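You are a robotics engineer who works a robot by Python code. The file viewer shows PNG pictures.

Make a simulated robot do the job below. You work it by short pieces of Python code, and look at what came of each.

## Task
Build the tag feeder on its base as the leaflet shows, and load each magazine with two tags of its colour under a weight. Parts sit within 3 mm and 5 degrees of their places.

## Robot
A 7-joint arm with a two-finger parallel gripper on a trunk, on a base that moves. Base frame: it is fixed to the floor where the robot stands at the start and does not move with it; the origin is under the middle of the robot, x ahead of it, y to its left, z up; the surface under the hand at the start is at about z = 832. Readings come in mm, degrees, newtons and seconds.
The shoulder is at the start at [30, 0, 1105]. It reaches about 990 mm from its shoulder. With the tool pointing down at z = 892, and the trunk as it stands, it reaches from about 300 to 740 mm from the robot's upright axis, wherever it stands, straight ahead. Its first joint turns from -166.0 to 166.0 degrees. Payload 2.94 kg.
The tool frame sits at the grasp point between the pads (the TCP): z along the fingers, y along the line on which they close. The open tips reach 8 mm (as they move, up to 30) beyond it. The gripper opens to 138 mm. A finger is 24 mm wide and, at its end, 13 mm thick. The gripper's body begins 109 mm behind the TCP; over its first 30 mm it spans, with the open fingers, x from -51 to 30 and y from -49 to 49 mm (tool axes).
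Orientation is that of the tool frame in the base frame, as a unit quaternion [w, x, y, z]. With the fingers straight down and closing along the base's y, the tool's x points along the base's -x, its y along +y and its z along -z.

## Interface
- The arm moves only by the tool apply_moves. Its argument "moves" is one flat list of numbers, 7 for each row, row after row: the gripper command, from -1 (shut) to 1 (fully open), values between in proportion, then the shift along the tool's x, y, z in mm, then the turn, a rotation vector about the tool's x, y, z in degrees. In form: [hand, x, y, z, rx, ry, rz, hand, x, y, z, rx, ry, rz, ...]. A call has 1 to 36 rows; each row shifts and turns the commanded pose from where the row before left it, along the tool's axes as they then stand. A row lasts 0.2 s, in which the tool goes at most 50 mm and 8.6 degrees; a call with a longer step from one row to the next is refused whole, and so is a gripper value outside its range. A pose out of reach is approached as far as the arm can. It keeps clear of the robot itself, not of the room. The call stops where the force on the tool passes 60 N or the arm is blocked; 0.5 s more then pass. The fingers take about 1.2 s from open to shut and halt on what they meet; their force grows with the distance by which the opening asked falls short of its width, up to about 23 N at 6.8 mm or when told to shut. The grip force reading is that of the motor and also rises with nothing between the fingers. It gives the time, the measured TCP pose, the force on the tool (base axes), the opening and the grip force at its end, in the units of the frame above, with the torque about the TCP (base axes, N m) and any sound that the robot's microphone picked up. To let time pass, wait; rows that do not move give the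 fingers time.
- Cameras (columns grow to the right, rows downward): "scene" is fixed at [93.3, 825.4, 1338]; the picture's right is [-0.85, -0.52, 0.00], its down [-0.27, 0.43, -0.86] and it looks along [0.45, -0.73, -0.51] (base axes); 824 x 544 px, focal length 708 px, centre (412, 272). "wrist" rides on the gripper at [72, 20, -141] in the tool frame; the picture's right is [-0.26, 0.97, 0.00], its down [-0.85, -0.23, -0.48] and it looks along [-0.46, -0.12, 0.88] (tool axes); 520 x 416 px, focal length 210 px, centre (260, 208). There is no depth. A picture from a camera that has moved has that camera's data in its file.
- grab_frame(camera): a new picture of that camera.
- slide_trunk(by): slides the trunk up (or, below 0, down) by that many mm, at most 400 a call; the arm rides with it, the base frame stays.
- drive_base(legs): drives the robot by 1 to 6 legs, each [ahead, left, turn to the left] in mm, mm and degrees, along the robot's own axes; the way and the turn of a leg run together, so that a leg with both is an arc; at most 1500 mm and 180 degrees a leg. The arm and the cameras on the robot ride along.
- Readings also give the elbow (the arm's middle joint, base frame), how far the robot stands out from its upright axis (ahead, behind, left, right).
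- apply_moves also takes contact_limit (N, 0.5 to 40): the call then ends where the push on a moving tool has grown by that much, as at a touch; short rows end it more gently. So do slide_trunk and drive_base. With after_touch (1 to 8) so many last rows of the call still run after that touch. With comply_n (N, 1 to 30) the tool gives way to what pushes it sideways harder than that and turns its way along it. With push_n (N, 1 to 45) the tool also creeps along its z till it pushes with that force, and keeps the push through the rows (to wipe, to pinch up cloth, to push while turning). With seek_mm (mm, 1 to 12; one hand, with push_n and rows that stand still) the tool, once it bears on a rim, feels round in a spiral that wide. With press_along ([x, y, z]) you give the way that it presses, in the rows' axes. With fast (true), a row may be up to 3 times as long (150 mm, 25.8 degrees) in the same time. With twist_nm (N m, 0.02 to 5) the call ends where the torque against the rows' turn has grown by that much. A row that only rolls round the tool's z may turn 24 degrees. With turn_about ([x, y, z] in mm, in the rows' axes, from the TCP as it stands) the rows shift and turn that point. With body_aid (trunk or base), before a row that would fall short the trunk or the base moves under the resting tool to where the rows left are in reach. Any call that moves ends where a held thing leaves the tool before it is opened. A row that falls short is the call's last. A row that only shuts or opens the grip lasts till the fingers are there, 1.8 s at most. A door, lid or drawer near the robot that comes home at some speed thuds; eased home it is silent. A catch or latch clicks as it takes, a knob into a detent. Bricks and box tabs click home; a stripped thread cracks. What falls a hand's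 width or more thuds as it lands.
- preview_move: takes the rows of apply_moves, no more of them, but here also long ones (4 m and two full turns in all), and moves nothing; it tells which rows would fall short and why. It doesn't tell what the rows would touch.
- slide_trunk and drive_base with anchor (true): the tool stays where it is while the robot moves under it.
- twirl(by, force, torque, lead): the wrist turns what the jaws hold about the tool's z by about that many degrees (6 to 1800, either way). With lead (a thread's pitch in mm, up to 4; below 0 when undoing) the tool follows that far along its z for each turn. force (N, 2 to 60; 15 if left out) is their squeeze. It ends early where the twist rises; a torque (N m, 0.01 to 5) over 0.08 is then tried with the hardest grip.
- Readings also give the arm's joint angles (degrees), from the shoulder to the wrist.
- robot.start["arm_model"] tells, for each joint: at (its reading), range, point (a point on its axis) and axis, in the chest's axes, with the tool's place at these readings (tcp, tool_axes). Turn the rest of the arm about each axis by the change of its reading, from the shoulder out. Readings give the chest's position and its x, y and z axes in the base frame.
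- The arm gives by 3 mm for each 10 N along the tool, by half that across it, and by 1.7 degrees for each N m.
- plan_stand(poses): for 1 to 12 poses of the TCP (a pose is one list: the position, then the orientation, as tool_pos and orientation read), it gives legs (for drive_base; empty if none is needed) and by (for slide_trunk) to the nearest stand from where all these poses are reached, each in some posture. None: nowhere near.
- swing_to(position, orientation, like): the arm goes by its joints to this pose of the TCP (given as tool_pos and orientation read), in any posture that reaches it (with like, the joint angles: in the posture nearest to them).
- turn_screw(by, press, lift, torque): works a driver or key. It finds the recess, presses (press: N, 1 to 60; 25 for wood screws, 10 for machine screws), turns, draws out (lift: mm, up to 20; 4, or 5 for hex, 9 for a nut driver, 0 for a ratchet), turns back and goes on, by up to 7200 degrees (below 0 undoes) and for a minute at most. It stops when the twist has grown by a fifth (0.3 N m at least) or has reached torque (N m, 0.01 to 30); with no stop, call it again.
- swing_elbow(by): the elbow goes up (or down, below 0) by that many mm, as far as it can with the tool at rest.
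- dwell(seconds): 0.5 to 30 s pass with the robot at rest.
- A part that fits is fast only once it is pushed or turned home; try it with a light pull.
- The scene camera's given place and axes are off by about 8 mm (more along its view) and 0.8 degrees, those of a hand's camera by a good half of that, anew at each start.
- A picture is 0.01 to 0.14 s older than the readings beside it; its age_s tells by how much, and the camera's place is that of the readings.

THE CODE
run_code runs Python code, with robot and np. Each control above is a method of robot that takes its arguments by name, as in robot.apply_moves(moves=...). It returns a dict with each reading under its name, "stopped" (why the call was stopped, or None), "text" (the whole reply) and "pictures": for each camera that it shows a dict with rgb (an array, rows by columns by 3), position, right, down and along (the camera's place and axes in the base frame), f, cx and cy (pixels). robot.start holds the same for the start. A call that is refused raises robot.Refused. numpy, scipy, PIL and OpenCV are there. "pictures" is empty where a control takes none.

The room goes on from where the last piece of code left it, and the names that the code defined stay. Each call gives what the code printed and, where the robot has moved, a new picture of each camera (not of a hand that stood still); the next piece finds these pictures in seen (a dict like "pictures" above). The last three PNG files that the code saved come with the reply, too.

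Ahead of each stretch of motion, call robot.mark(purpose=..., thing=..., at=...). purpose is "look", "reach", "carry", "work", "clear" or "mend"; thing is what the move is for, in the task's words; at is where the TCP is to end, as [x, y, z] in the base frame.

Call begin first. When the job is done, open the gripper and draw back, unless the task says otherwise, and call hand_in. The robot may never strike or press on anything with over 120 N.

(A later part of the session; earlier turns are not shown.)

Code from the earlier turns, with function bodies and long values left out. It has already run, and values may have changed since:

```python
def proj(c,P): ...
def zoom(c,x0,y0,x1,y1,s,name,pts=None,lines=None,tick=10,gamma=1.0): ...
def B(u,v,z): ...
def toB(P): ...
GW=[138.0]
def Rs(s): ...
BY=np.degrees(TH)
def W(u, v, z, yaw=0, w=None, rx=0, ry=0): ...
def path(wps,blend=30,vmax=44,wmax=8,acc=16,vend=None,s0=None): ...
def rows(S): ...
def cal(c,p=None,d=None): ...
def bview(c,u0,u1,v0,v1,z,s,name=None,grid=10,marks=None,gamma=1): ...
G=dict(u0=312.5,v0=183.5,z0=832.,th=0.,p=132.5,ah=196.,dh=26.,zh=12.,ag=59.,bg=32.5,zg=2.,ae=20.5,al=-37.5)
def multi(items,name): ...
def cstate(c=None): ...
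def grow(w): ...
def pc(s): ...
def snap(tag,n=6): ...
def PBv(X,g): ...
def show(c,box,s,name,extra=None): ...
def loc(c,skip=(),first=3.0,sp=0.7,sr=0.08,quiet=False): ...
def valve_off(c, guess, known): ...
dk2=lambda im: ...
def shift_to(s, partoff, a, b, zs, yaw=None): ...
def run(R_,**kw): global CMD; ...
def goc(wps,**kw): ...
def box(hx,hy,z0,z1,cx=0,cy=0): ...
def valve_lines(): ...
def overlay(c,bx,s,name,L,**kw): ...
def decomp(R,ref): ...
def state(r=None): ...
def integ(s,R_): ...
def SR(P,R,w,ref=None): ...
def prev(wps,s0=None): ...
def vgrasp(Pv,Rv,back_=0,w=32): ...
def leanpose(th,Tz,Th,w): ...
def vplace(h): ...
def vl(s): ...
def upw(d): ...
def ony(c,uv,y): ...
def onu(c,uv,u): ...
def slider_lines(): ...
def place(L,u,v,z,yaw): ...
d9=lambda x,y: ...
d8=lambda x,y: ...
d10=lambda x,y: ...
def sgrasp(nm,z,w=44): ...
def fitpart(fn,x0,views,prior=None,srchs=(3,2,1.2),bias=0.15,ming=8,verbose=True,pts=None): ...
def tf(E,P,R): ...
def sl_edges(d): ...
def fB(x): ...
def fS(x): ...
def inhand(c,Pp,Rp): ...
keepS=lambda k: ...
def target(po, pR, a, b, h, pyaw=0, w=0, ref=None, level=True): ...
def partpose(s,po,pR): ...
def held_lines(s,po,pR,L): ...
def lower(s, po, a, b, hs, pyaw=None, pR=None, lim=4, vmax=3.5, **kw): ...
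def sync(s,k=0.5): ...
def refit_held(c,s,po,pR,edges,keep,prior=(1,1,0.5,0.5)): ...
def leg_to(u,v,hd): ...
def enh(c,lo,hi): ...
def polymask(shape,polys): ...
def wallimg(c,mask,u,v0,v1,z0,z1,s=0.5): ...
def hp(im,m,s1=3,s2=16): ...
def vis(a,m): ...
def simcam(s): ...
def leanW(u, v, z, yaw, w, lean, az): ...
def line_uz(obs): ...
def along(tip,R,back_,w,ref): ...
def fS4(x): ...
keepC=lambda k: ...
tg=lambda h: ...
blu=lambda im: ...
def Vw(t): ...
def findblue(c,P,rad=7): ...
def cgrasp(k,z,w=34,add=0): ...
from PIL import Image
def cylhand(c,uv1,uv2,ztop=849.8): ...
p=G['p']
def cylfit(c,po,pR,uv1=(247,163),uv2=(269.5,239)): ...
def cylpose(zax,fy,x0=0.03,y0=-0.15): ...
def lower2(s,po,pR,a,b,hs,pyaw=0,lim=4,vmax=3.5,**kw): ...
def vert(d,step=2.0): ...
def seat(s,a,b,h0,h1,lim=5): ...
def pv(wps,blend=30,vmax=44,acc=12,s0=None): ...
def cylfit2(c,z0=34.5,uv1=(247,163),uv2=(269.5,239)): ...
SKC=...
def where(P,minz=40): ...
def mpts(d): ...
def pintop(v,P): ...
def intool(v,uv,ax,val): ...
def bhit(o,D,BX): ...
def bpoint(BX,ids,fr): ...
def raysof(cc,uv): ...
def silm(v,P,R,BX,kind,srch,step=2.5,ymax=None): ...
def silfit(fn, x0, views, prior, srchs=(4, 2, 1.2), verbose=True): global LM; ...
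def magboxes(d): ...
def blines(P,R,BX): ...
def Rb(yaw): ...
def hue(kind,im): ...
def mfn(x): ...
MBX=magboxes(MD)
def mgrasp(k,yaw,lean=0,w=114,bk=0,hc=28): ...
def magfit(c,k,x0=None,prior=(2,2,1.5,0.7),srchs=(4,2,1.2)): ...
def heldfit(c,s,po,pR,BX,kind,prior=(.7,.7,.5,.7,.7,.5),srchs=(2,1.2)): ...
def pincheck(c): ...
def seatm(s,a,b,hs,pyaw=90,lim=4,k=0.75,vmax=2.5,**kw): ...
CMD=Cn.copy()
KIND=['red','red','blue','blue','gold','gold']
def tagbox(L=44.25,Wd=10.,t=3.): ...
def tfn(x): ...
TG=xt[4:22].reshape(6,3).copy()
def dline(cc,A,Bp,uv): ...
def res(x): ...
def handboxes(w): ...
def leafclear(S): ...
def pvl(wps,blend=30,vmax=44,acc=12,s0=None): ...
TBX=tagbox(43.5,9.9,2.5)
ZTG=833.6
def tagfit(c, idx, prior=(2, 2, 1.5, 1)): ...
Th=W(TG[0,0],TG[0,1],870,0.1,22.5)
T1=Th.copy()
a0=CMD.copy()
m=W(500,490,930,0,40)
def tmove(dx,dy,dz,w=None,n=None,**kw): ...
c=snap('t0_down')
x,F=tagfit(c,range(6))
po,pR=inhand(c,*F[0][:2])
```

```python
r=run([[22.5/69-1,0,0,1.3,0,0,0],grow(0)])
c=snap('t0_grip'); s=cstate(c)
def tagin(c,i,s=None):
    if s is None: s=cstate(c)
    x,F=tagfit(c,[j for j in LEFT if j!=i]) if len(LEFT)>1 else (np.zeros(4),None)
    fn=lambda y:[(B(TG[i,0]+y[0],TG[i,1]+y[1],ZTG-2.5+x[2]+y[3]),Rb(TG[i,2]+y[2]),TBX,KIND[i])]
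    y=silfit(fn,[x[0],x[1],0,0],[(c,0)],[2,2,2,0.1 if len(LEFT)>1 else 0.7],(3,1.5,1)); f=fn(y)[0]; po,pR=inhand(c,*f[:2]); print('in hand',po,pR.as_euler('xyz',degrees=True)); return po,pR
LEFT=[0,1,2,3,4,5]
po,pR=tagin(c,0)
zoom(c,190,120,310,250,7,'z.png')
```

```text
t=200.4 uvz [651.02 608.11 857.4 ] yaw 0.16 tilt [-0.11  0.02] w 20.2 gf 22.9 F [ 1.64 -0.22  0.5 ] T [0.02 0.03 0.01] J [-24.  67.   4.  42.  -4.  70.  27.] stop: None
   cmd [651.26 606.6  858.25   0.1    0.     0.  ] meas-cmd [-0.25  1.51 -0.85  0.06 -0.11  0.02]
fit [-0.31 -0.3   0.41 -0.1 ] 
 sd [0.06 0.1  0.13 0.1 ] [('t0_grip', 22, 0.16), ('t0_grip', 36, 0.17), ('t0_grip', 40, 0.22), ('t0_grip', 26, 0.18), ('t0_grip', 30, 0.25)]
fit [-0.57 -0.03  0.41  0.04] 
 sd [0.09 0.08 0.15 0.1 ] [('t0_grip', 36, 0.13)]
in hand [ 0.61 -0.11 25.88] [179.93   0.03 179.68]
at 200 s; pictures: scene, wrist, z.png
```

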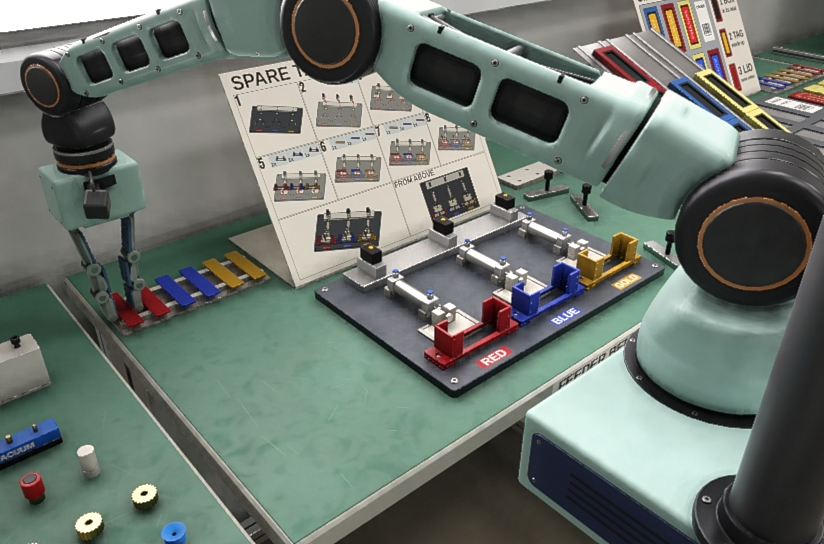

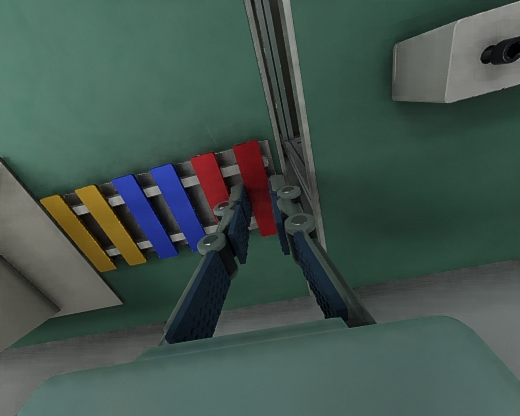

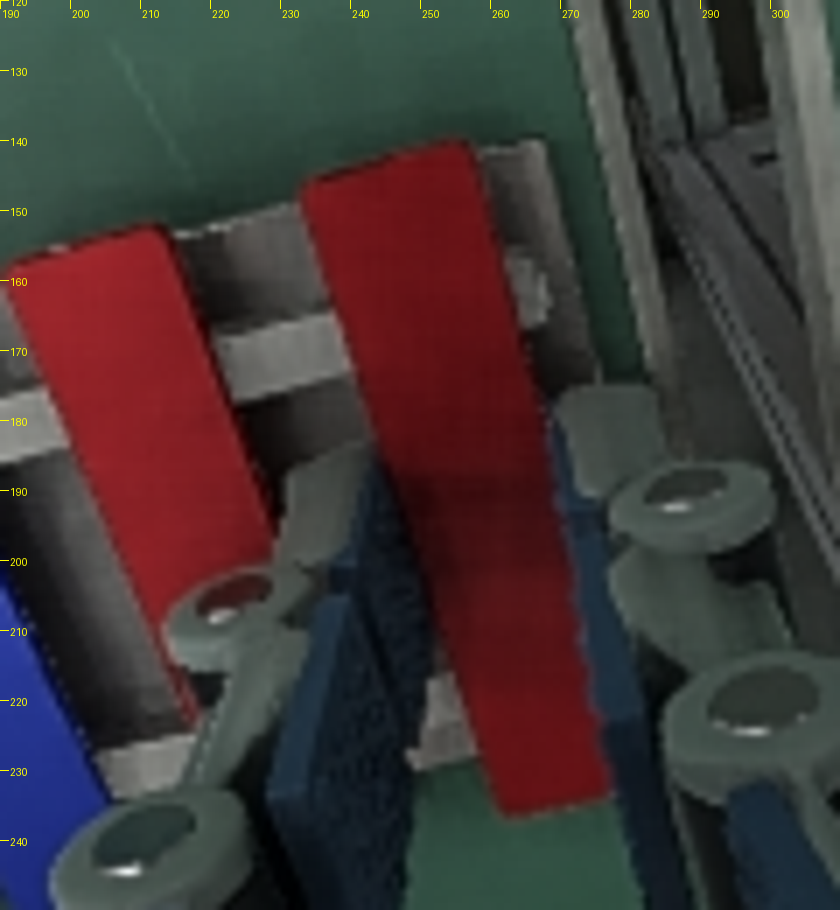

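```python
LANE={'red':1,'blue':0,'gold':-1}; MC={'red':(0.4,p+0.4),'blue':(0.45,0.3),'gold':(0.4,-p+0.3)}
OFF=B(1.0,-1.0,0)
def tcarry(i,via=None,blend=None):
    global c,s,po,pR,r
    k=KIND[i]; a,b=MC[k]
    T=target(po,pR,a-0.2,b,46,-90,0,ref=BY-90); T[:3]+=OFF
    a0=CMD.copy(); a0[2]=925; a0[3]-=1; T1=T.copy(); T1[2]=938; T1[3]+=1
    wps=[a0]+(via or [])+[T1,T]; bl=[30]+[60]*len(via or [])+[18]
    if not pvl(wps,bl,36,9): return False
    robot.mark(purpose='carry',thing=k+' tag',at=[float(x) for x in T[:3]-[0,0,30]])
    r=goc(wps,blend=bl,vmax=36,acc=9); LEFT.remove(i)
    c=snap('t%d_hover'%i); s=loc(c,skip=SKC,first=4,sp=1.5); print(partpose(s,po,pR)); return True
if tcarry(0):
    def MW(k): return PBv([*MC[k],0],G),Rb(90+G['th'])
    show(c,(120,60,400,280),4,'z.png',extra=blines(s[:3]+Rs(s).apply(po),Rs(s)*pR,TBX)+blines(*MW('red'),MBX))
```

```text
20 every row is in reach leaflet (101.2, array([531.89, 504.3 , 929.56]), array([-12.  , -23.5 ,  30.13]))
t=204.9 uvz [310.71 317.25 902.8 ] yaw -89.95 tilt [ 0.32 -0.05] w 20.2 gf 22.7 F [ 1.07 -0.08  0.1 ] T [0.01 0.   0.01] J [-19.   6. -19. 143.   4.  31.  87.] stop: None
   cmd [311.28 315.23 903.75 -90.14   0.    -0.  ] meas-cmd [-0.56  2.02 -0.95  0.2   0.32 -0.05]
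loc t0_hover n 103 0 med 0.11 d [ 0.36  0.25  0.67 -0.02  0.13 -0.01] sd [0.4  0.2  0.21] plate pose [  0.61 132.   904.09 -90.13   0.46  -0.11   0.  ]
[  0.29 132.56  46.34 -89.82  -0.14  -0.54]
at 205 s; pictures: scene, wrist, z.png
```

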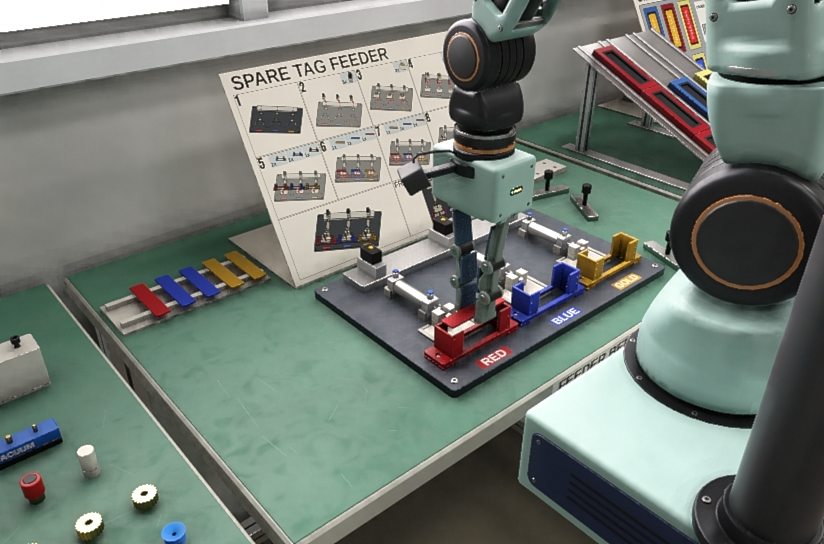

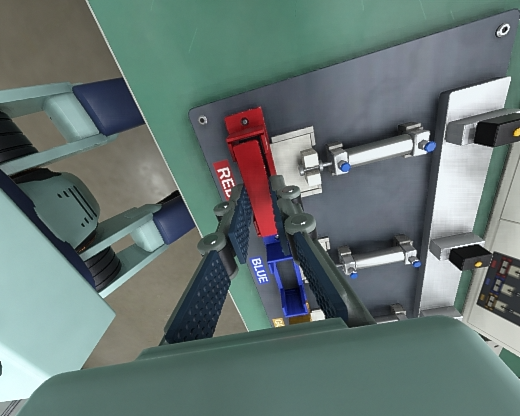

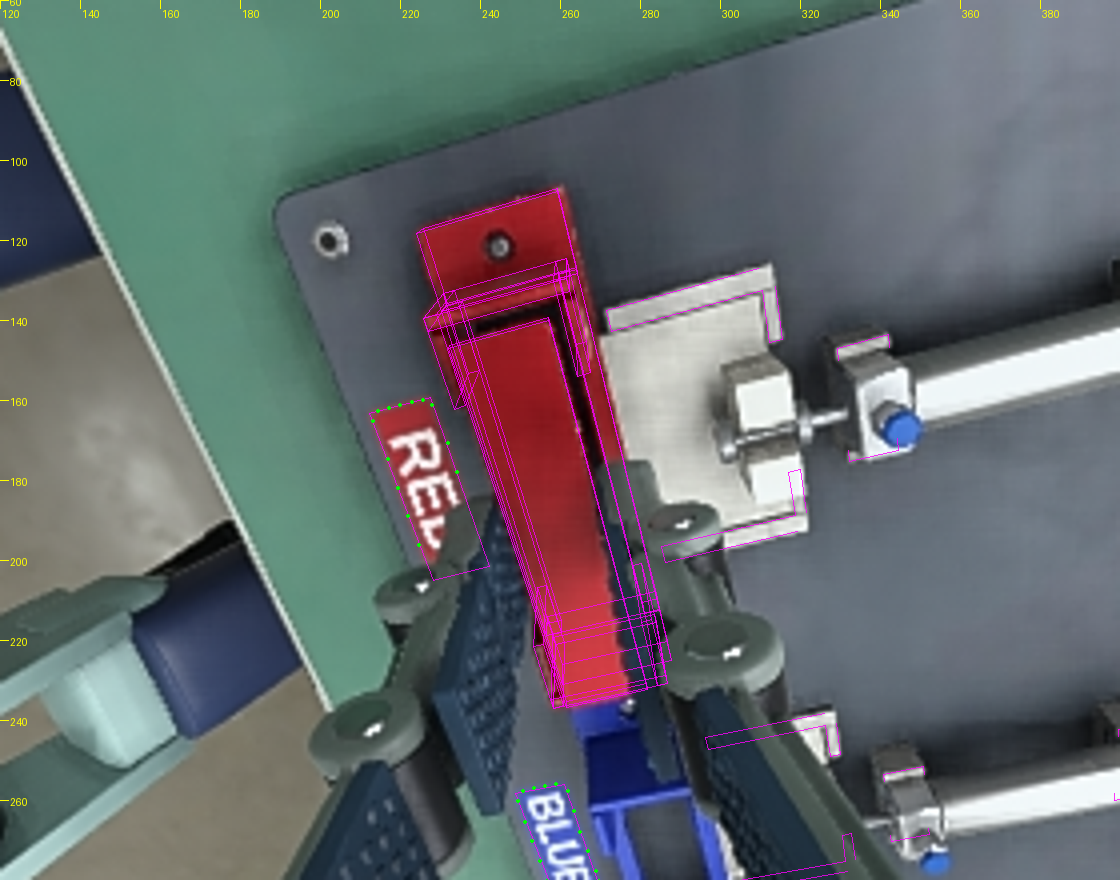

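```python
def tlower(i,release=True):
    global c,s,r
    a,b=MC[KIND[i]]; htip=12.0; h=htip+30-po[2]
    r=seatm(s,a-0.2,b,[42,h],pyaw=-90,lim=3,k=0.7,vmax=5)
    c=snap('t%d_set'%i); s=loc(c,skip=SKC,first=3,sp=1.5); cur=partpose(s,po,pR); print(cur,'tips',s[2]-30-G['z0'])
    if release and cur[2]<h+2.5:
        robot.mark(purpose='clear',thing=KIND[i]+' tag',at=[float(x) for x in s[:3]+[0,0,60]])
        r=run([grow(28)]); c=snap('t%d_in'%i); s=loc(c,skip=SKC,first=3,sp=1.5)
tlower(0)
a,b=MC['red']
multi([(Vw('t0_set'),200,90,320,260,5),(c,200,90,320,260,5,dict(lines=[proj(cal(c),l) for l in blines(PBv([a,b,0],G),Rb(90+G['th']),TBX)]))],'z.png')
```

```text
shift [-0.06 -0.09]
t=206.8 uvz [310.32 315.14 872.6 ] yaw -89.79 tilt [ 0.32 -0.05] w 20.2 gf 23.2 F [ 0.15 -0.16 -0.5 ] T [-0.01  0.02  0.02] J [-17.  12. -17. 144.   8.  25.  83.] stop: None
   cmd [311.46 315.2  873.53 -90.29   0.     0.  ] meas-cmd [-1.13 -0.06 -0.93  0.51  0.32 -0.05]
loc t0_set n 82 0 med 0.10 d [ 0.72  0.35  0.88  0.06  0.13 -0.06] sd [0.37 0.16 0.18] plate pose [  1.19 131.6  873.7  -90.09   0.5   -0.03   0.  ]
[  0.85 132.2   15.96 -89.77  -0.05  -0.58] tips 11.832528885538636
t=207.3 uvz [310.13 315.08 872.6 ] yaw -89.85 tilt [0.05 0.32] w 28.0 gf 0.1 F [-0.19 -0.06  0.4 ] T [ 0.    0.03 -0.02] J [-16.  12. -17. 145.   9.  24.  82.] stop: None
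    mean force [-0.15, -0.13, 0.26]
   cmd [311.46 315.2  873.53 -90.29   0.     0.  ] meas-cmd [-1.32 -0.12 -0.93  0.44  0.05  0.32]
loc t0_in n 82 0 med 0.13 d [ 1.24  0.32  1.01  0.01  0.09 -0.02] sd [0.36 0.16 0.19] plate pose [  0.94 131.52 873.72 -90.09   0.16   0.35  28.  ]
at 207 s; pictures: scene, wrist, z.png
```

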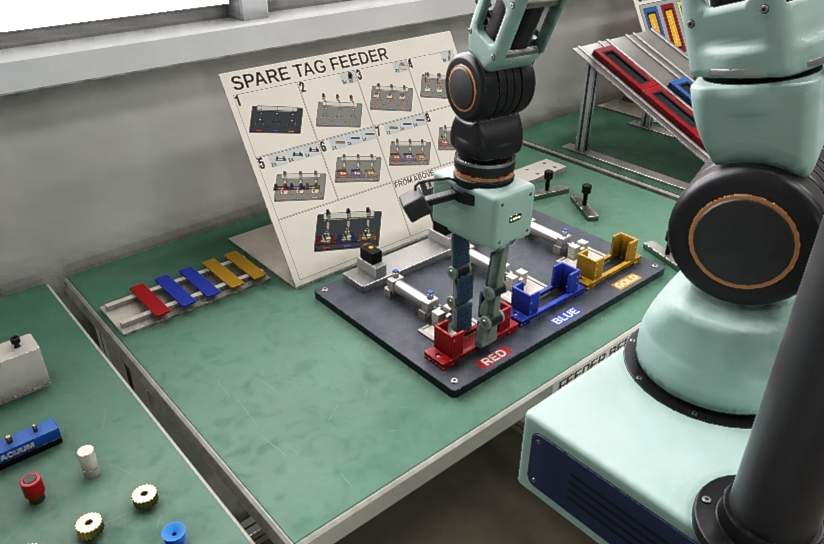

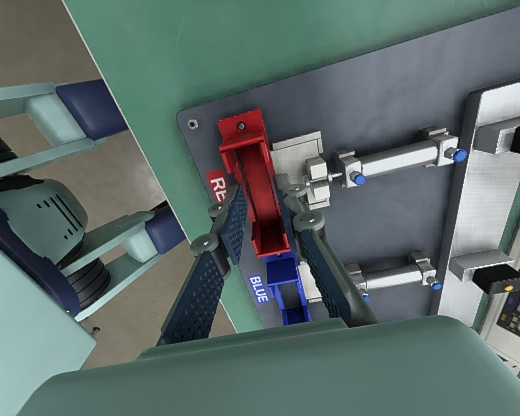

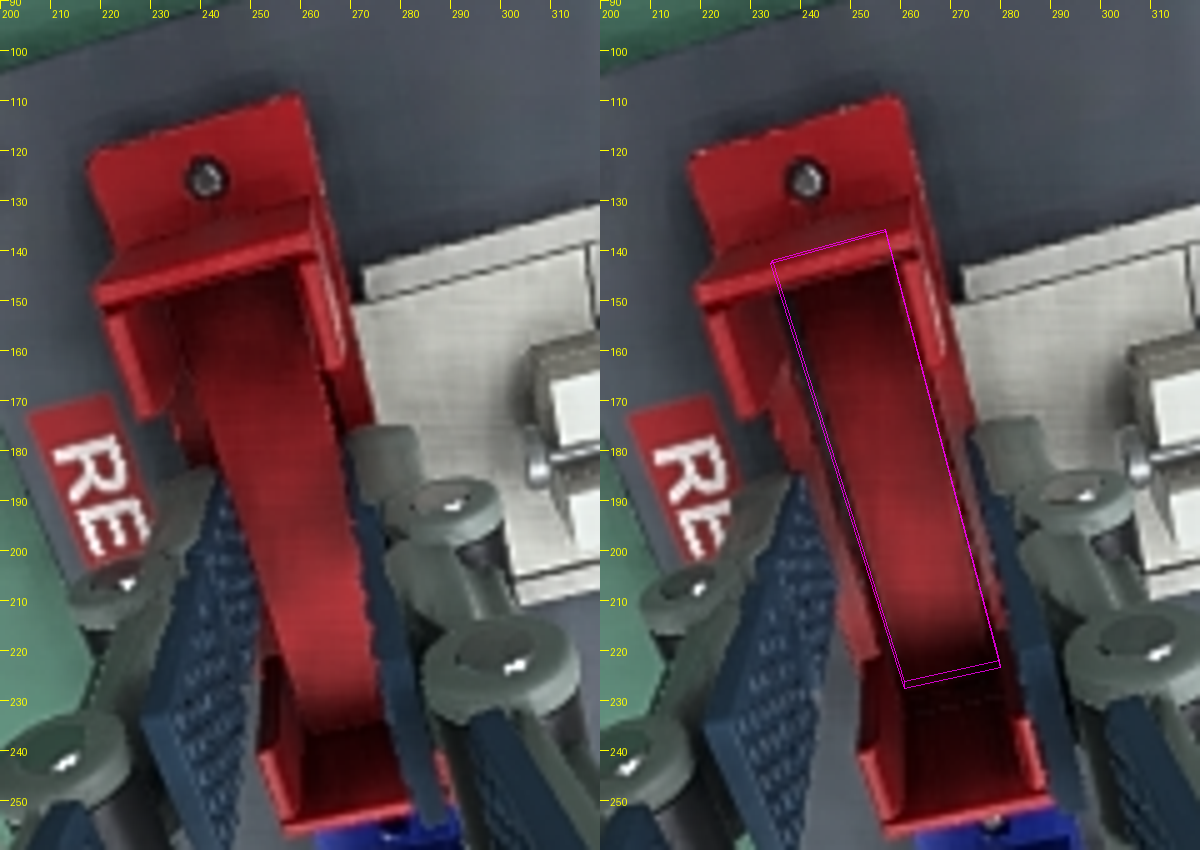

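```python
TOFF=np.array([1.1,-2.2])
def treach(i,w=22.5,via=None,dv=0,z=867.3,du=0):
    global c,s,po,pR,r,F
    Th=W(TG[i,0]+TOFF[0]+du,TG[i,1]+TOFF[1]+dv,z,0.15,w); T1=Th.copy(); T1[2]=915; T1[3]-=1
    a0=CMD.copy(); a0[2]=935; a0[4:6]=0
    wps=[a0]+(via or [])+[T1,Th]; bl=[22]+[70]*len(via or [])+[22]
    if not pvl(wps,bl): return False
    robot.mark(purpose='reach',thing=KIND[i]+' tag',at=[float(x) for x in B(TG[i,0],TG[i,1],857.5)])
    r=goc(wps,blend=bl,vmax=44,acc=12); tlook(i,'above'); return True
def tlook(i,tag):
    global c,s,po,pR,F
    c=snap('t%d_%s'%(i,tag)); s=cstate(c); x,F=tagfit(c,LEFT,(3,3,2,1)); po,pR=inhand(c,*F[LEFT.index(i)][:2]); print('tag in tool',po,pR.as_euler('xyz',degrees=True))
    overlay(c,(170,110,340,260),6,'z.png',sum([blines(*f[:3]) for f in F],[]))
treach(2)
```

```text
18 every row is in reach leaflet (58.2, array([562.77, 478.16, 920.23]), array([-12.  , -25.47,  30.04]))
t=211.2 uvz [651.68 536.04 865.7 ] yaw 0.28 tilt [ 0.11 -0.02] w 22.6 gf 0.1 F [0.87 0.58 0.7 ] T [-0.03  0.01  0.05] J [-18.  60.   4.  56.  -4.  64.  22.] stop: None
   cmd [651.84 535.92 867.3    0.15   0.    -0.  ] meas-cmd [-0.17  0.13 -1.6   0.13  0.11 -0.02]
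fit [ 0.15 -0.64  0.07  0.15] 
 sd [0.05 0.05 0.12 0.09] [('t2_above', 34, 0.16), ('t2_above', 42, 0.23), ('t2_above', 21, 0.19), ('t2_above', 29, 0.2), ('t2_above', 34, 0.34)]
tag in tool [ 0.55  1.89 34.42] [-179.93   -0.03  179.86]
at 211 s; pictures: scene, wrist, z.png
```

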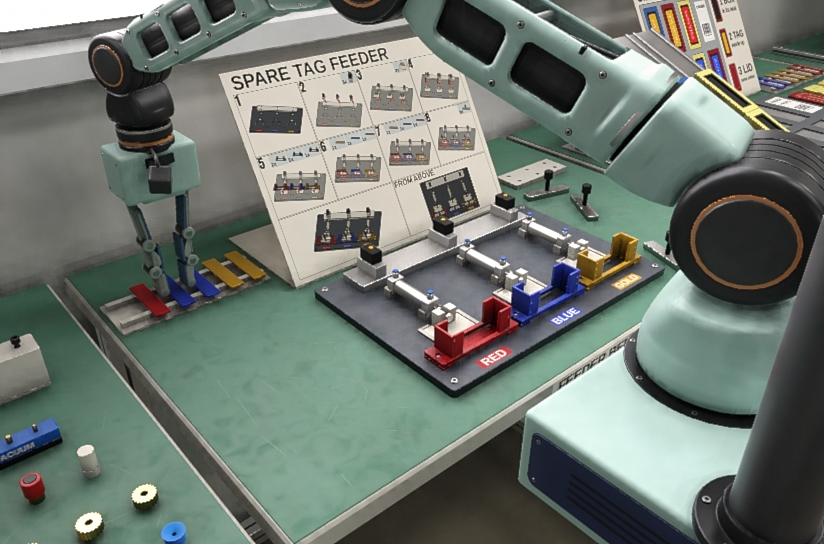

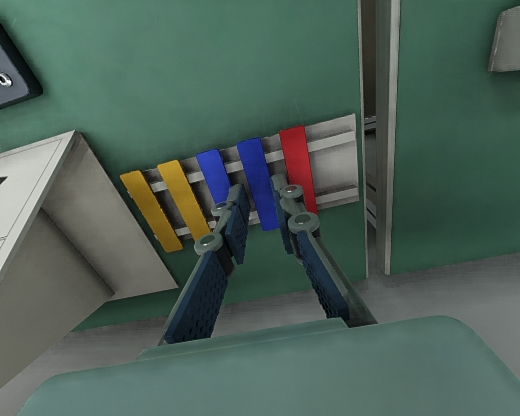

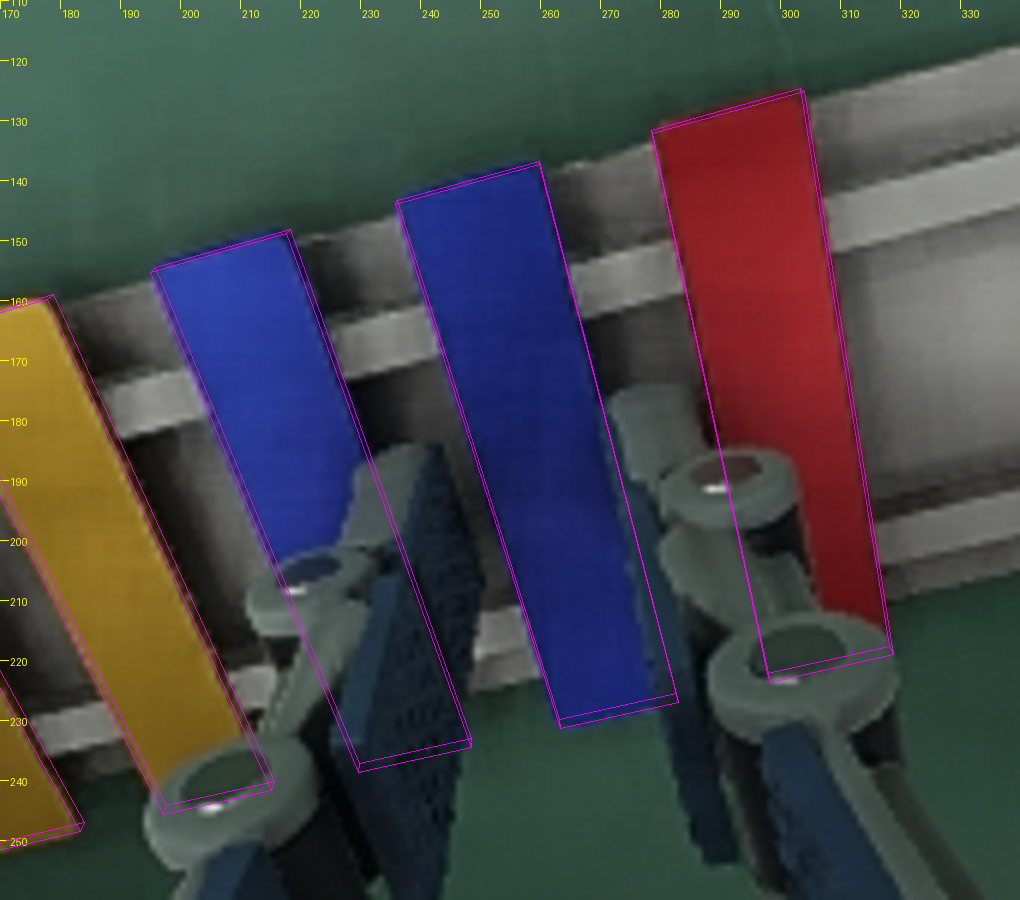

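```python
def tdown(i,zt=26.2):
    global r,c,s,po,pR
    d=po[2]-zt; w=GW[0]/69-1
    r=run([[w,0,po[1]*0.55,0.8,0,0,0]]+[[w,0,0,(d-0.8)/4,0,0,0]]*4,contact_limit=3)
    tlook(i,'down')
    if not r['stopped'] and po[2]<27.3 and abs(po[1])<(GW[0]-19)/2:
        r=run([grow(0)]); c=snap('t%d_grip'%i); s=cstate(c); po,pR=tagin(c,i); return 19<r['width']<21.5
    return False
r=tmove(0.3,1.35,0.4); tlook(2,'above2')
ok=abs(po[1])<0.8 and tdown(2); print(ok)
```

```text
t=212.0 uvz [649.79 538.39 865.  ] yaw 0.28 tilt [ 0.1  -0.13] w 22.6 gf 0.1 F [-0.11  1.01  0.2 ] T [-0.03  0.02 -0.03] J [-18.  60.   4.  56.  -4.  64.  22.] stop: None
   cmd [651.54 537.27 866.9    0.15   0.    -0.  ] meas-cmd [-1.75  1.12 -1.9   0.13  0.1  -0.13]
fit [-0.43 -0.04  0.31 -0.02] 
 sd [0.06 0.05 0.13 0.09] [('t2_above2', 35, 0.16), ('t2_above2', 43, 0.22), ('t2_above2', 21, 0.1), ('t2_above2', 31, 0.24), ('t2_above2', 34, 0.36)]
tag in tool [-0.33 -0.64 34.39] [-179.93   -0.1  -179.95]
t=213.4 uvz [649.45 538.81 856.8 ] yaw 0.28 tilt [ 0.11 -0.02] w 22.6 gf 0.1 F [ 0.06 -0.19  0.5 ] T [ 0.01  0.01 -0.01] J [-18.  60.   4.  56.  -4.  64.  22.] stop: None
   cmd [651.54 536.91 858.71   0.15   0.    -0.  ] meas-cmd [-2.09  1.89 -1.91  0.13  0.11 -0.02]
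fit [-0.76 -0.43  0.5   0.09] 
 sd [0.06 0.05 0.11 0.08] [('t2_down', 35, 0.09), ('t2_down', 38, 0.24), ('t2_down', 21, 0.2), ('t2_down', 33, 0.16), ('t2_down', 37, 0.35)]
tag in tool [-0.2  -0.73 26.07] [-179.96   -0.03  179.93]
t=214.0 uvz [649.45 538.81 856.7 ] yaw 0.28 tilt [ 0.11 -0.02] w 20.0 gf 22.3 F [0.05 0.85 0.2 ] T [-0.03 -0.01  0.  ] J [-18.  60.   4.  56.  -4.  64.  22.] stop: None
    mean force [0.19, -0.46, 0.23]
   cmd [651.54 536.91 858.71   0.15   0.    -0.  ] meas-cmd [-2.09  1.89 -2.01  0.13  0.11 -0.02]
fit [-0.71 -0.41  0.43  0.11] 
 sd [0.06 0.06 0.11 0.1 ] [('t2_grip', 35, 0.16), ('t2_grip', 23, 0.19), ('t2_grip', 34, 0.14), ('t2_grip', 36, 0.3)]
fit [-0.89  0.17  0.3   0.05] 
 sd [0.09 0.08 0.14 0.12] [('t2_grip', 32, 0.17)]
in hand [-0.13 -0.11 25.98] [-179.96   -0.02  179.72]
True
at 214 s; pictures: scene, wrist, z.png
```

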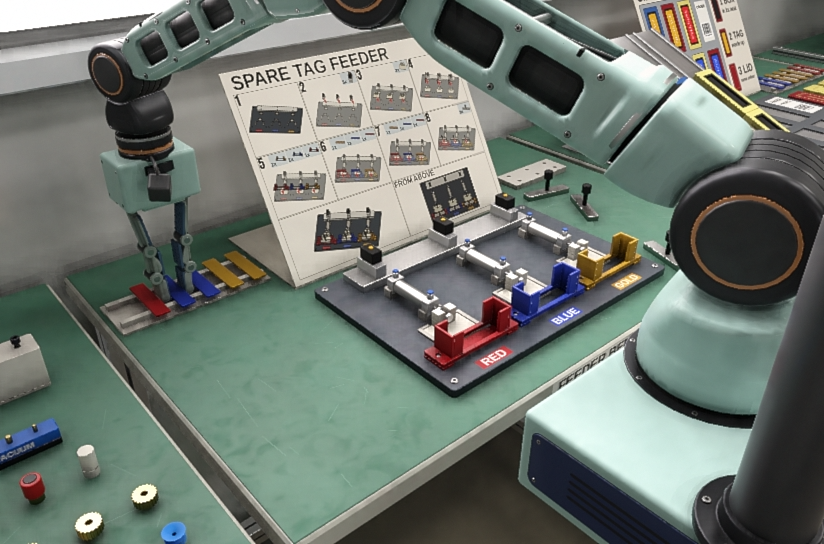

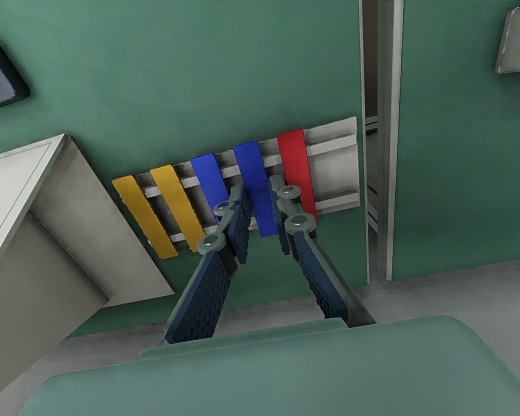

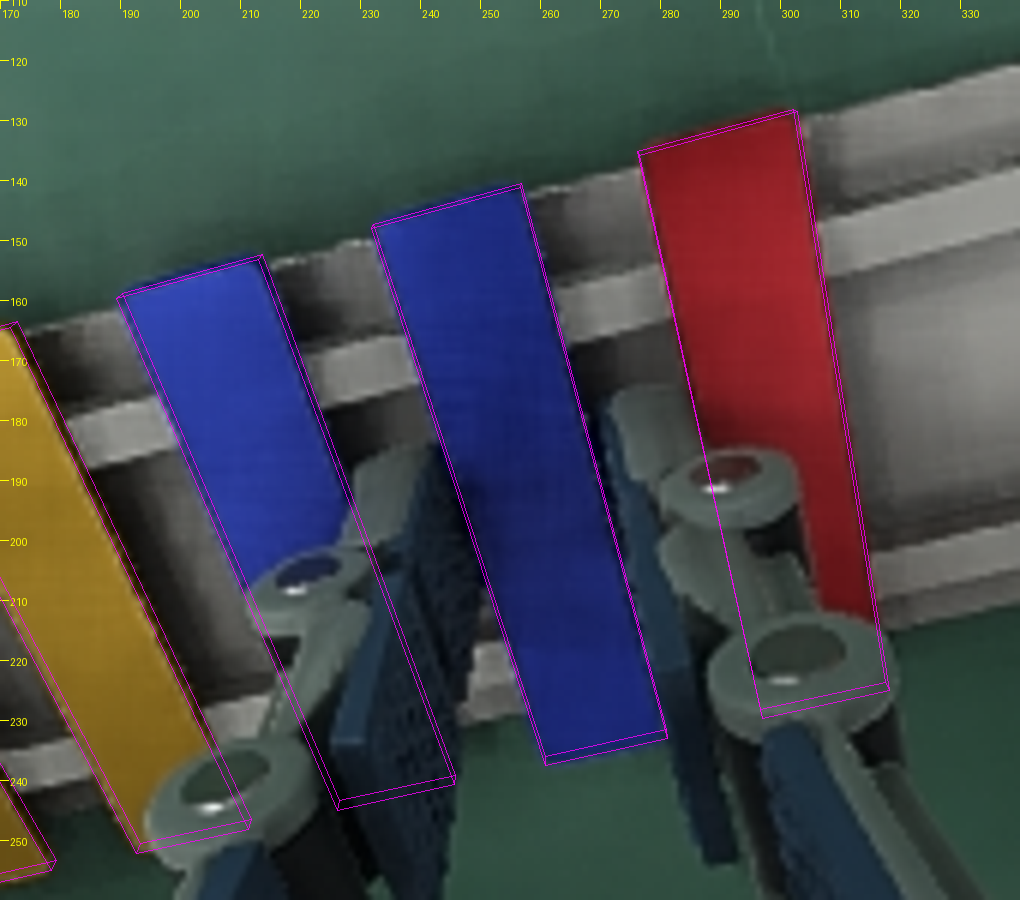

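```python
if tcarry(2):
    show(c,(120,60,400,280),4,'z.png',extra=blines(s[:3]+Rs(s).apply(po),Rs(s)*pR,TBX))
```

```text
21 every row is in reach leaflet (38.4, array([570.43, 452.64, 928.1 ]), array([-12.  , -23.5 ,  30.13]))
t=218.7 uvz [310.32 185.37 901.4 ] yaw -89.69 tilt [ 0.14 -0.18] w 20.0 gf 22.5 F [-0.1  -0.03 -0.7 ] T [0.02 0.02 0.01] J [  2.  10. -24. 139.   7.  32.  58.] stop: None
   cmd [311.73 183.84 903.85 -90.11  -0.     0.  ] meas-cmd [-1.41  1.53 -2.45  0.42  0.14 -0.18]
loc t2_hover n 101 0 med 0.11 d [ 0.64  0.06  1.27 -0.07  0.02  0.05] sd [0.25 0.21 0.15] plate pose [  0.78   1.23 903.13 -89.83   0.16  -0.27   0.  ]
[  0.6    0.97  45.27 -89.55  -0.24  -0.12]
at 219 s; pictures: scene, wrist, z.png
```

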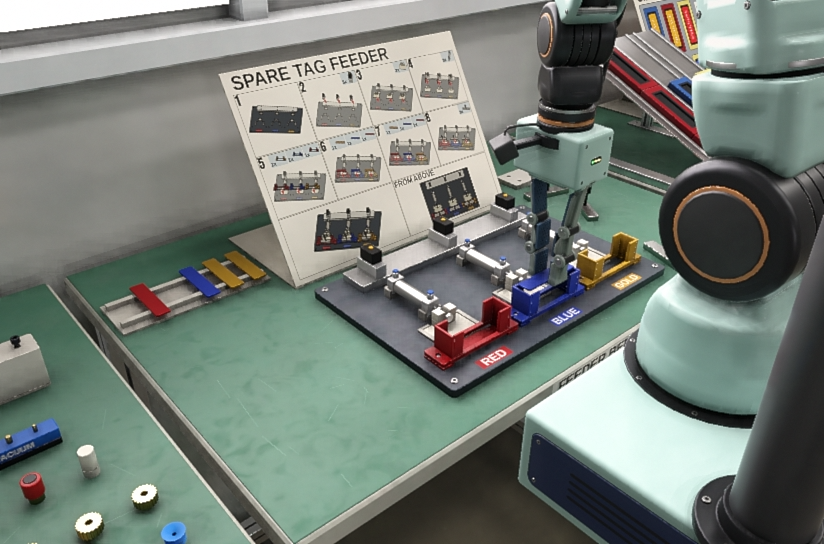

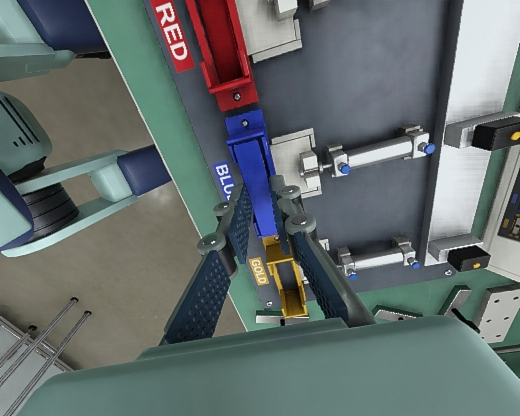

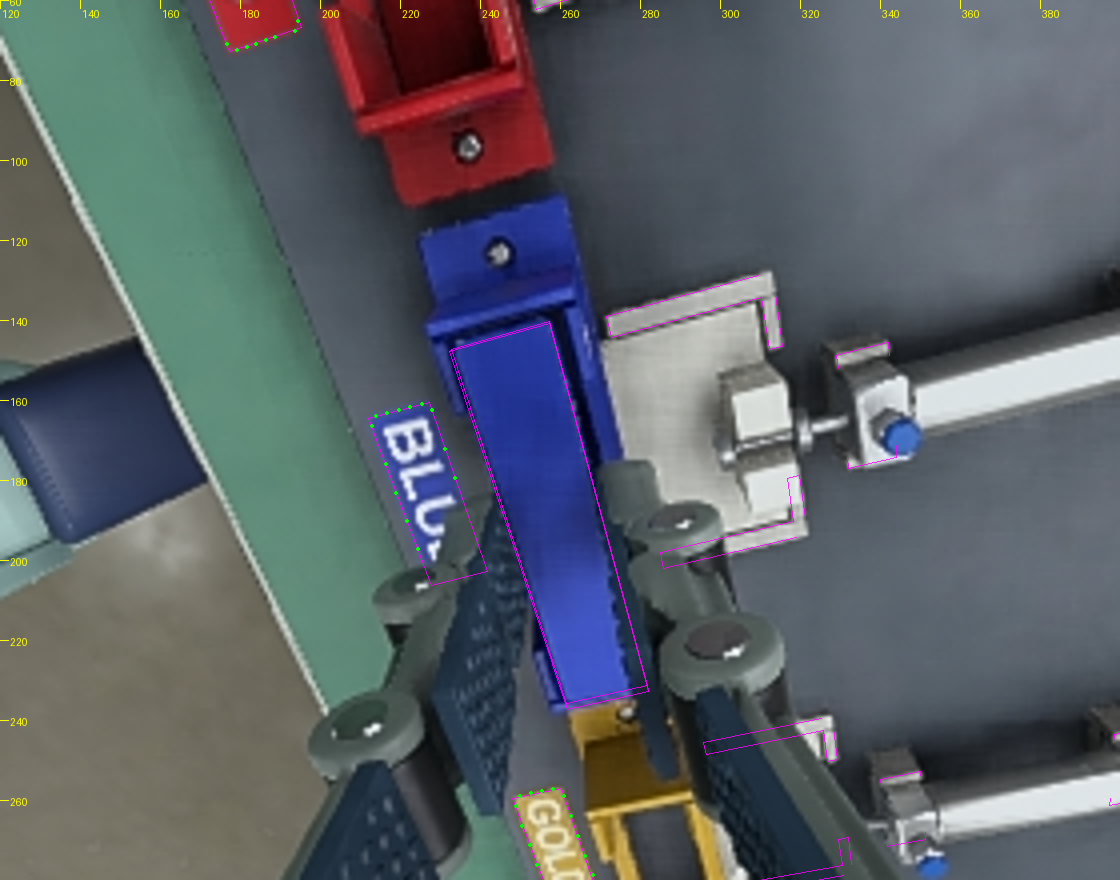

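```python
def tlower(i,release=True):
    global c,s,r
    a,b=MC[KIND[i]]; htip=12.0; h=htip+30-po[2]
    r=seatm(s,a-0.5,b,[42.5,h],pyaw=-90,lim=3,k=0.7,vmax=5)
    c=c0=snap('t%d_set'%i); s=loc(c,skip=SKC,first=3,sp=1.5); cur=partpose(s,po,pR); print(cur,'tips',s[2]-30-G['z0'])
    if release and cur[2]<h+2.5:
        robot.mark(purpose='clear',thing=KIND[i]+' tag',at=[float(x) for x in s[:3]+[0,0,60]])
        r=run([grow(28)]); c=snap('t%d_in'%i); s=loc(c,skip=SKC,first=3,sp=1.5)
    multi([(c0,200,90,320,260,5,dict(gamma=0.7)),(c,200,90,320,260,5,dict(gamma=0.6))],'z.png')
tlower(2)
```

```text
shift [-0.45 -0.47]
t=220.7 uvz [311.77 182.36 873.  ] yaw -90.27 tilt [ 0.14 -0.18] w 20.0 gf 23.3 F [ 0.02 -0.41 -0.8 ] T [0.02 0.01 0.01] J [  4.  15. -22. 140.  12.  26.  54.] stop: None
   cmd [311.35 183.5  874.59 -90.47   0.     0.  ] meas-cmd [ 0.42 -1.14 -1.59  0.21  0.13 -0.19]
loc t2_set n 104 0 med 0.16 d [ 1.    0.44  0.62 -0.05  0.16  0.08] sd [0.27 0.16 0.14] plate pose [  1.47  -0.61 874.12 -90.33   0.24  -0.24   0.  ]
[  1.24  -0.85  16.27 -90.04  -0.22  -0.2 ] tips 12.253392983604499
t=221.2 uvz [311.65 182.43 873.1 ] yaw -90.27 tilt [ 0.14 -0.18] w 28.0 gf 0.0 F [-0.32 -0.31  0.3 ] T [ 0.03 -0.02  0.  ] J [  4.  15. -22. 140.  12.  26.  54.] stop: None
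    mean force [0.12, -0.51, 0.24]
   cmd [311.35 183.5  874.59 -90.47   0.     0.  ] meas-cmd [ 0.29 -1.07 -1.49  0.21  0.13 -0.19]
loc t2_in n 101 0 med 0.16 d [ 0.82  0.4   0.66 -0.04  0.11  0.1 ] sd [0.25 0.17 0.14] plate pose [  1.33  -0.6  874.21 -90.32   0.18  -0.22  28.  ]
at 221 s; pictures: scene, wrist, z.png
```

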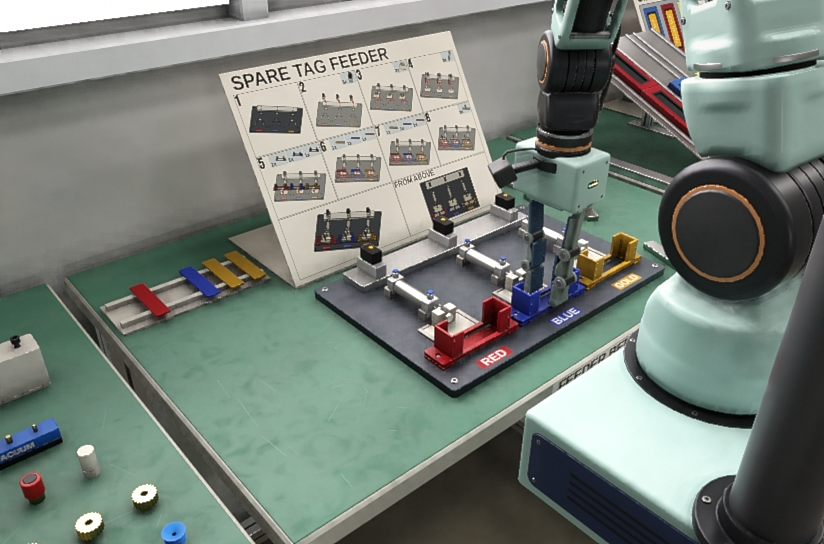

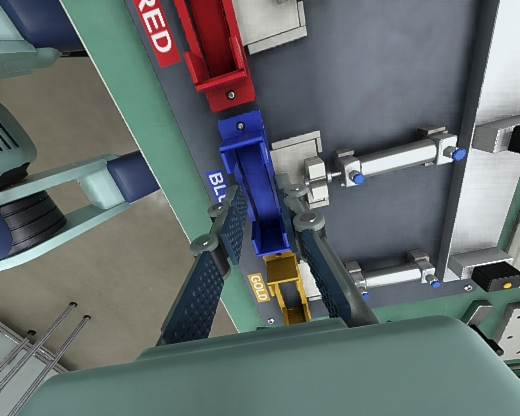

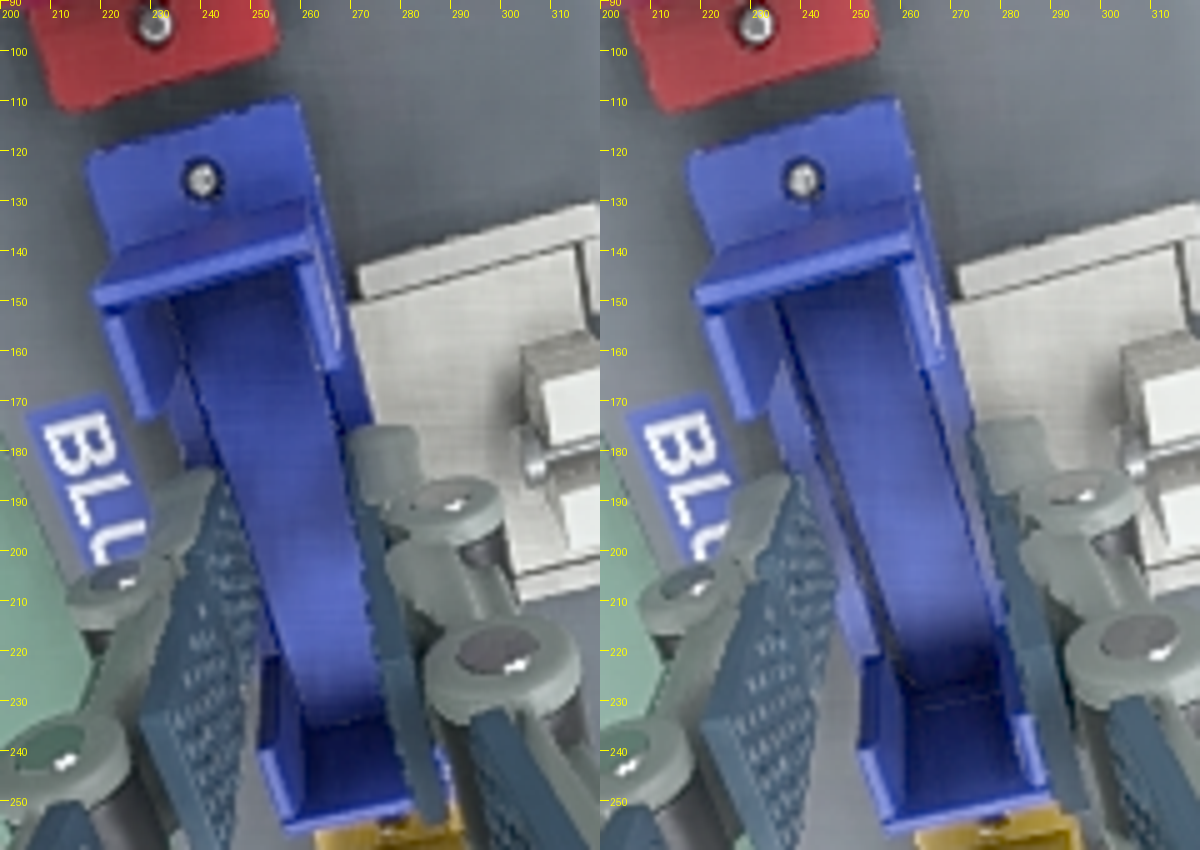

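```python
def magview(v,k,h,sc_=9,gamma=0.6):
    P=toB(PBv([*MC[k],0],G)); return bview(v,P[0]-24,P[0]+24,P[1]-55,P[1]+55,G['z0']+h,sc_,grid=0,gamma=gamma,marks=[[toB(PBv([MC[k][0]+sa*9.9,MC[k][1]+sb*43.5,0],G))[:2] for sa,sb in((1,1),(1,.8))],[toB(PBv([MC[k][0]+sa*9.9,MC[k][1]+sb*43.5,0],G))[:2] for sa,sb in((-1,1),(-1,.8))],[toB(PBv([MC[k][0]+sa*9.9,MC[k][1]+sb*43.5,0],G))[:2] for sa,sb in((-1,-1),(-1,-.8))],[toB(PBv([MC[k][0]+sa*9.9,MC[k][1]+sb*43.5,0],G))[:2] for sa,sb in((1,-1),(1,-.8))]])
def stack(ims,name):
    O=Image.new('RGB',(max(I.width for I in ims),sum(I.height for I in ims))); y=0
    for I in ims: O.paste(I,(0,y)); y+=I.height
    O.save(name)
stack([magview(c,'blue',2.5),magview(Vw('t0_in'),'red',2.5),magview(c,'red',2.5)],'z.png')
```

```text
at 221 s; pictures: z.png
```

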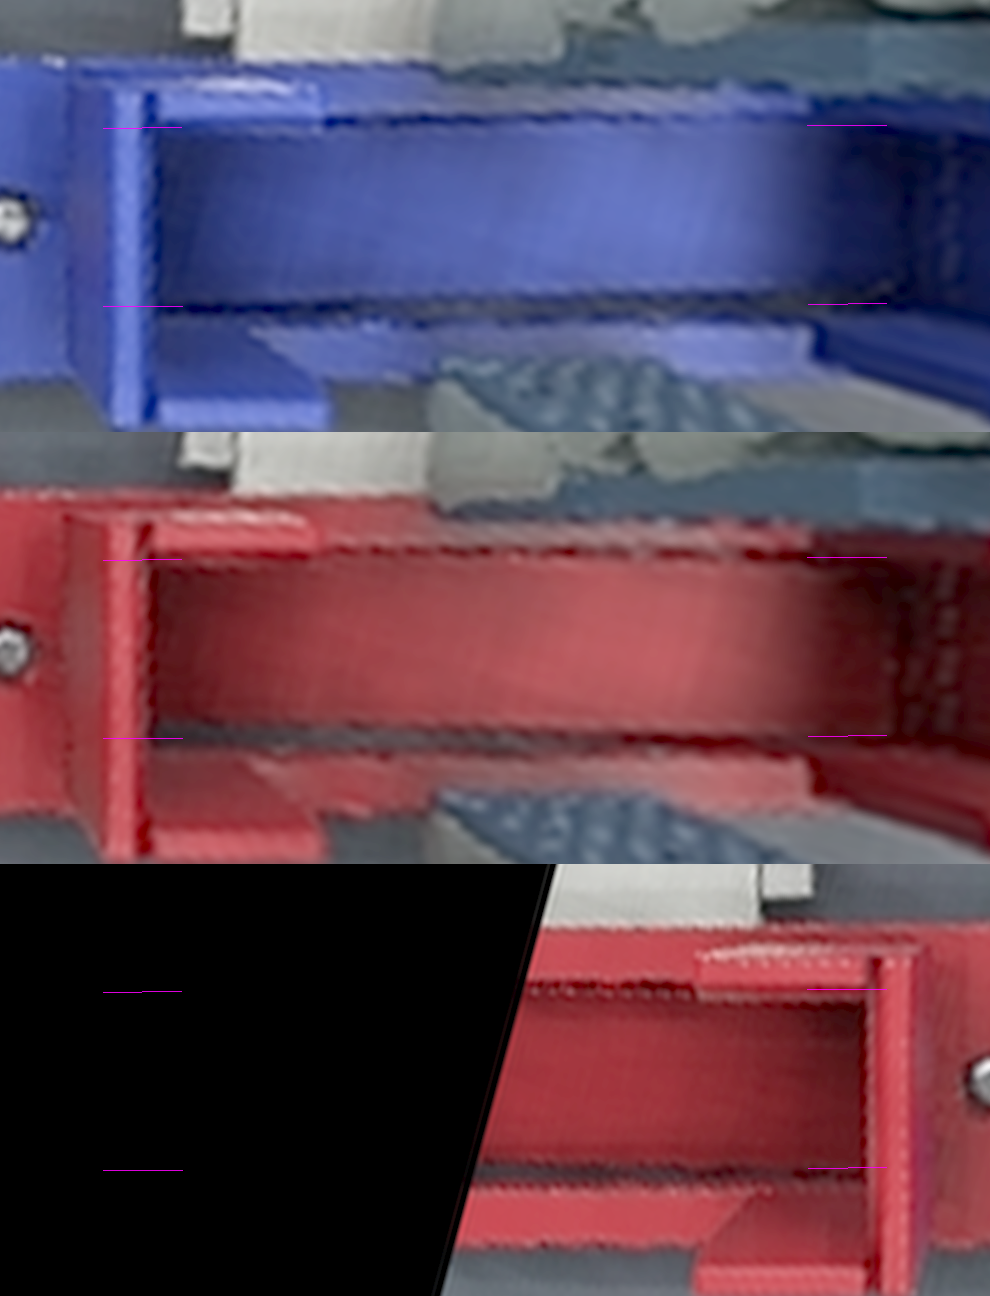

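```python
TOFF=np.array([1.1,-1.0])
print(treach(4,via=[W(520,470,930,-25,24)]))
```

```text
18 every row is in reach leaflet (13.0, array([649.57, 467.04, 905.6 ]), array([ -30.,  -50., -109.]))
t=225.2 uvz [651.01 467.55 865.9 ] yaw 0.39 tilt [ 0.11 -0.02] w 22.8 gf 0.0 F [ 0.41 -0.29 -0.4 ] T [0.02 0.02 0.01] J [-12.  56.   4.  64.  -4.  61.  16.] stop: None
   cmd [652.06 466.98 867.3    0.15  -0.     0.  ] meas-cmd [-1.04  0.57 -1.4   0.24  0.11 -0.02]
fit [-1.29 -0.58  0.85 -0.  ] 
 sd [0.06 0.06 0.15 0.1 ] [('t4_above', 45, 0.24), ('t4_above', 36, 0.24), ('t4_above', 47, 0.28), ('t4_above', 19, 0.51)]
tag in tool [ 0.5   0.1  34.89] [-179.92   -0.03 -179.79]
True
at 225 s; pictures: scene, wrist, z.png
```

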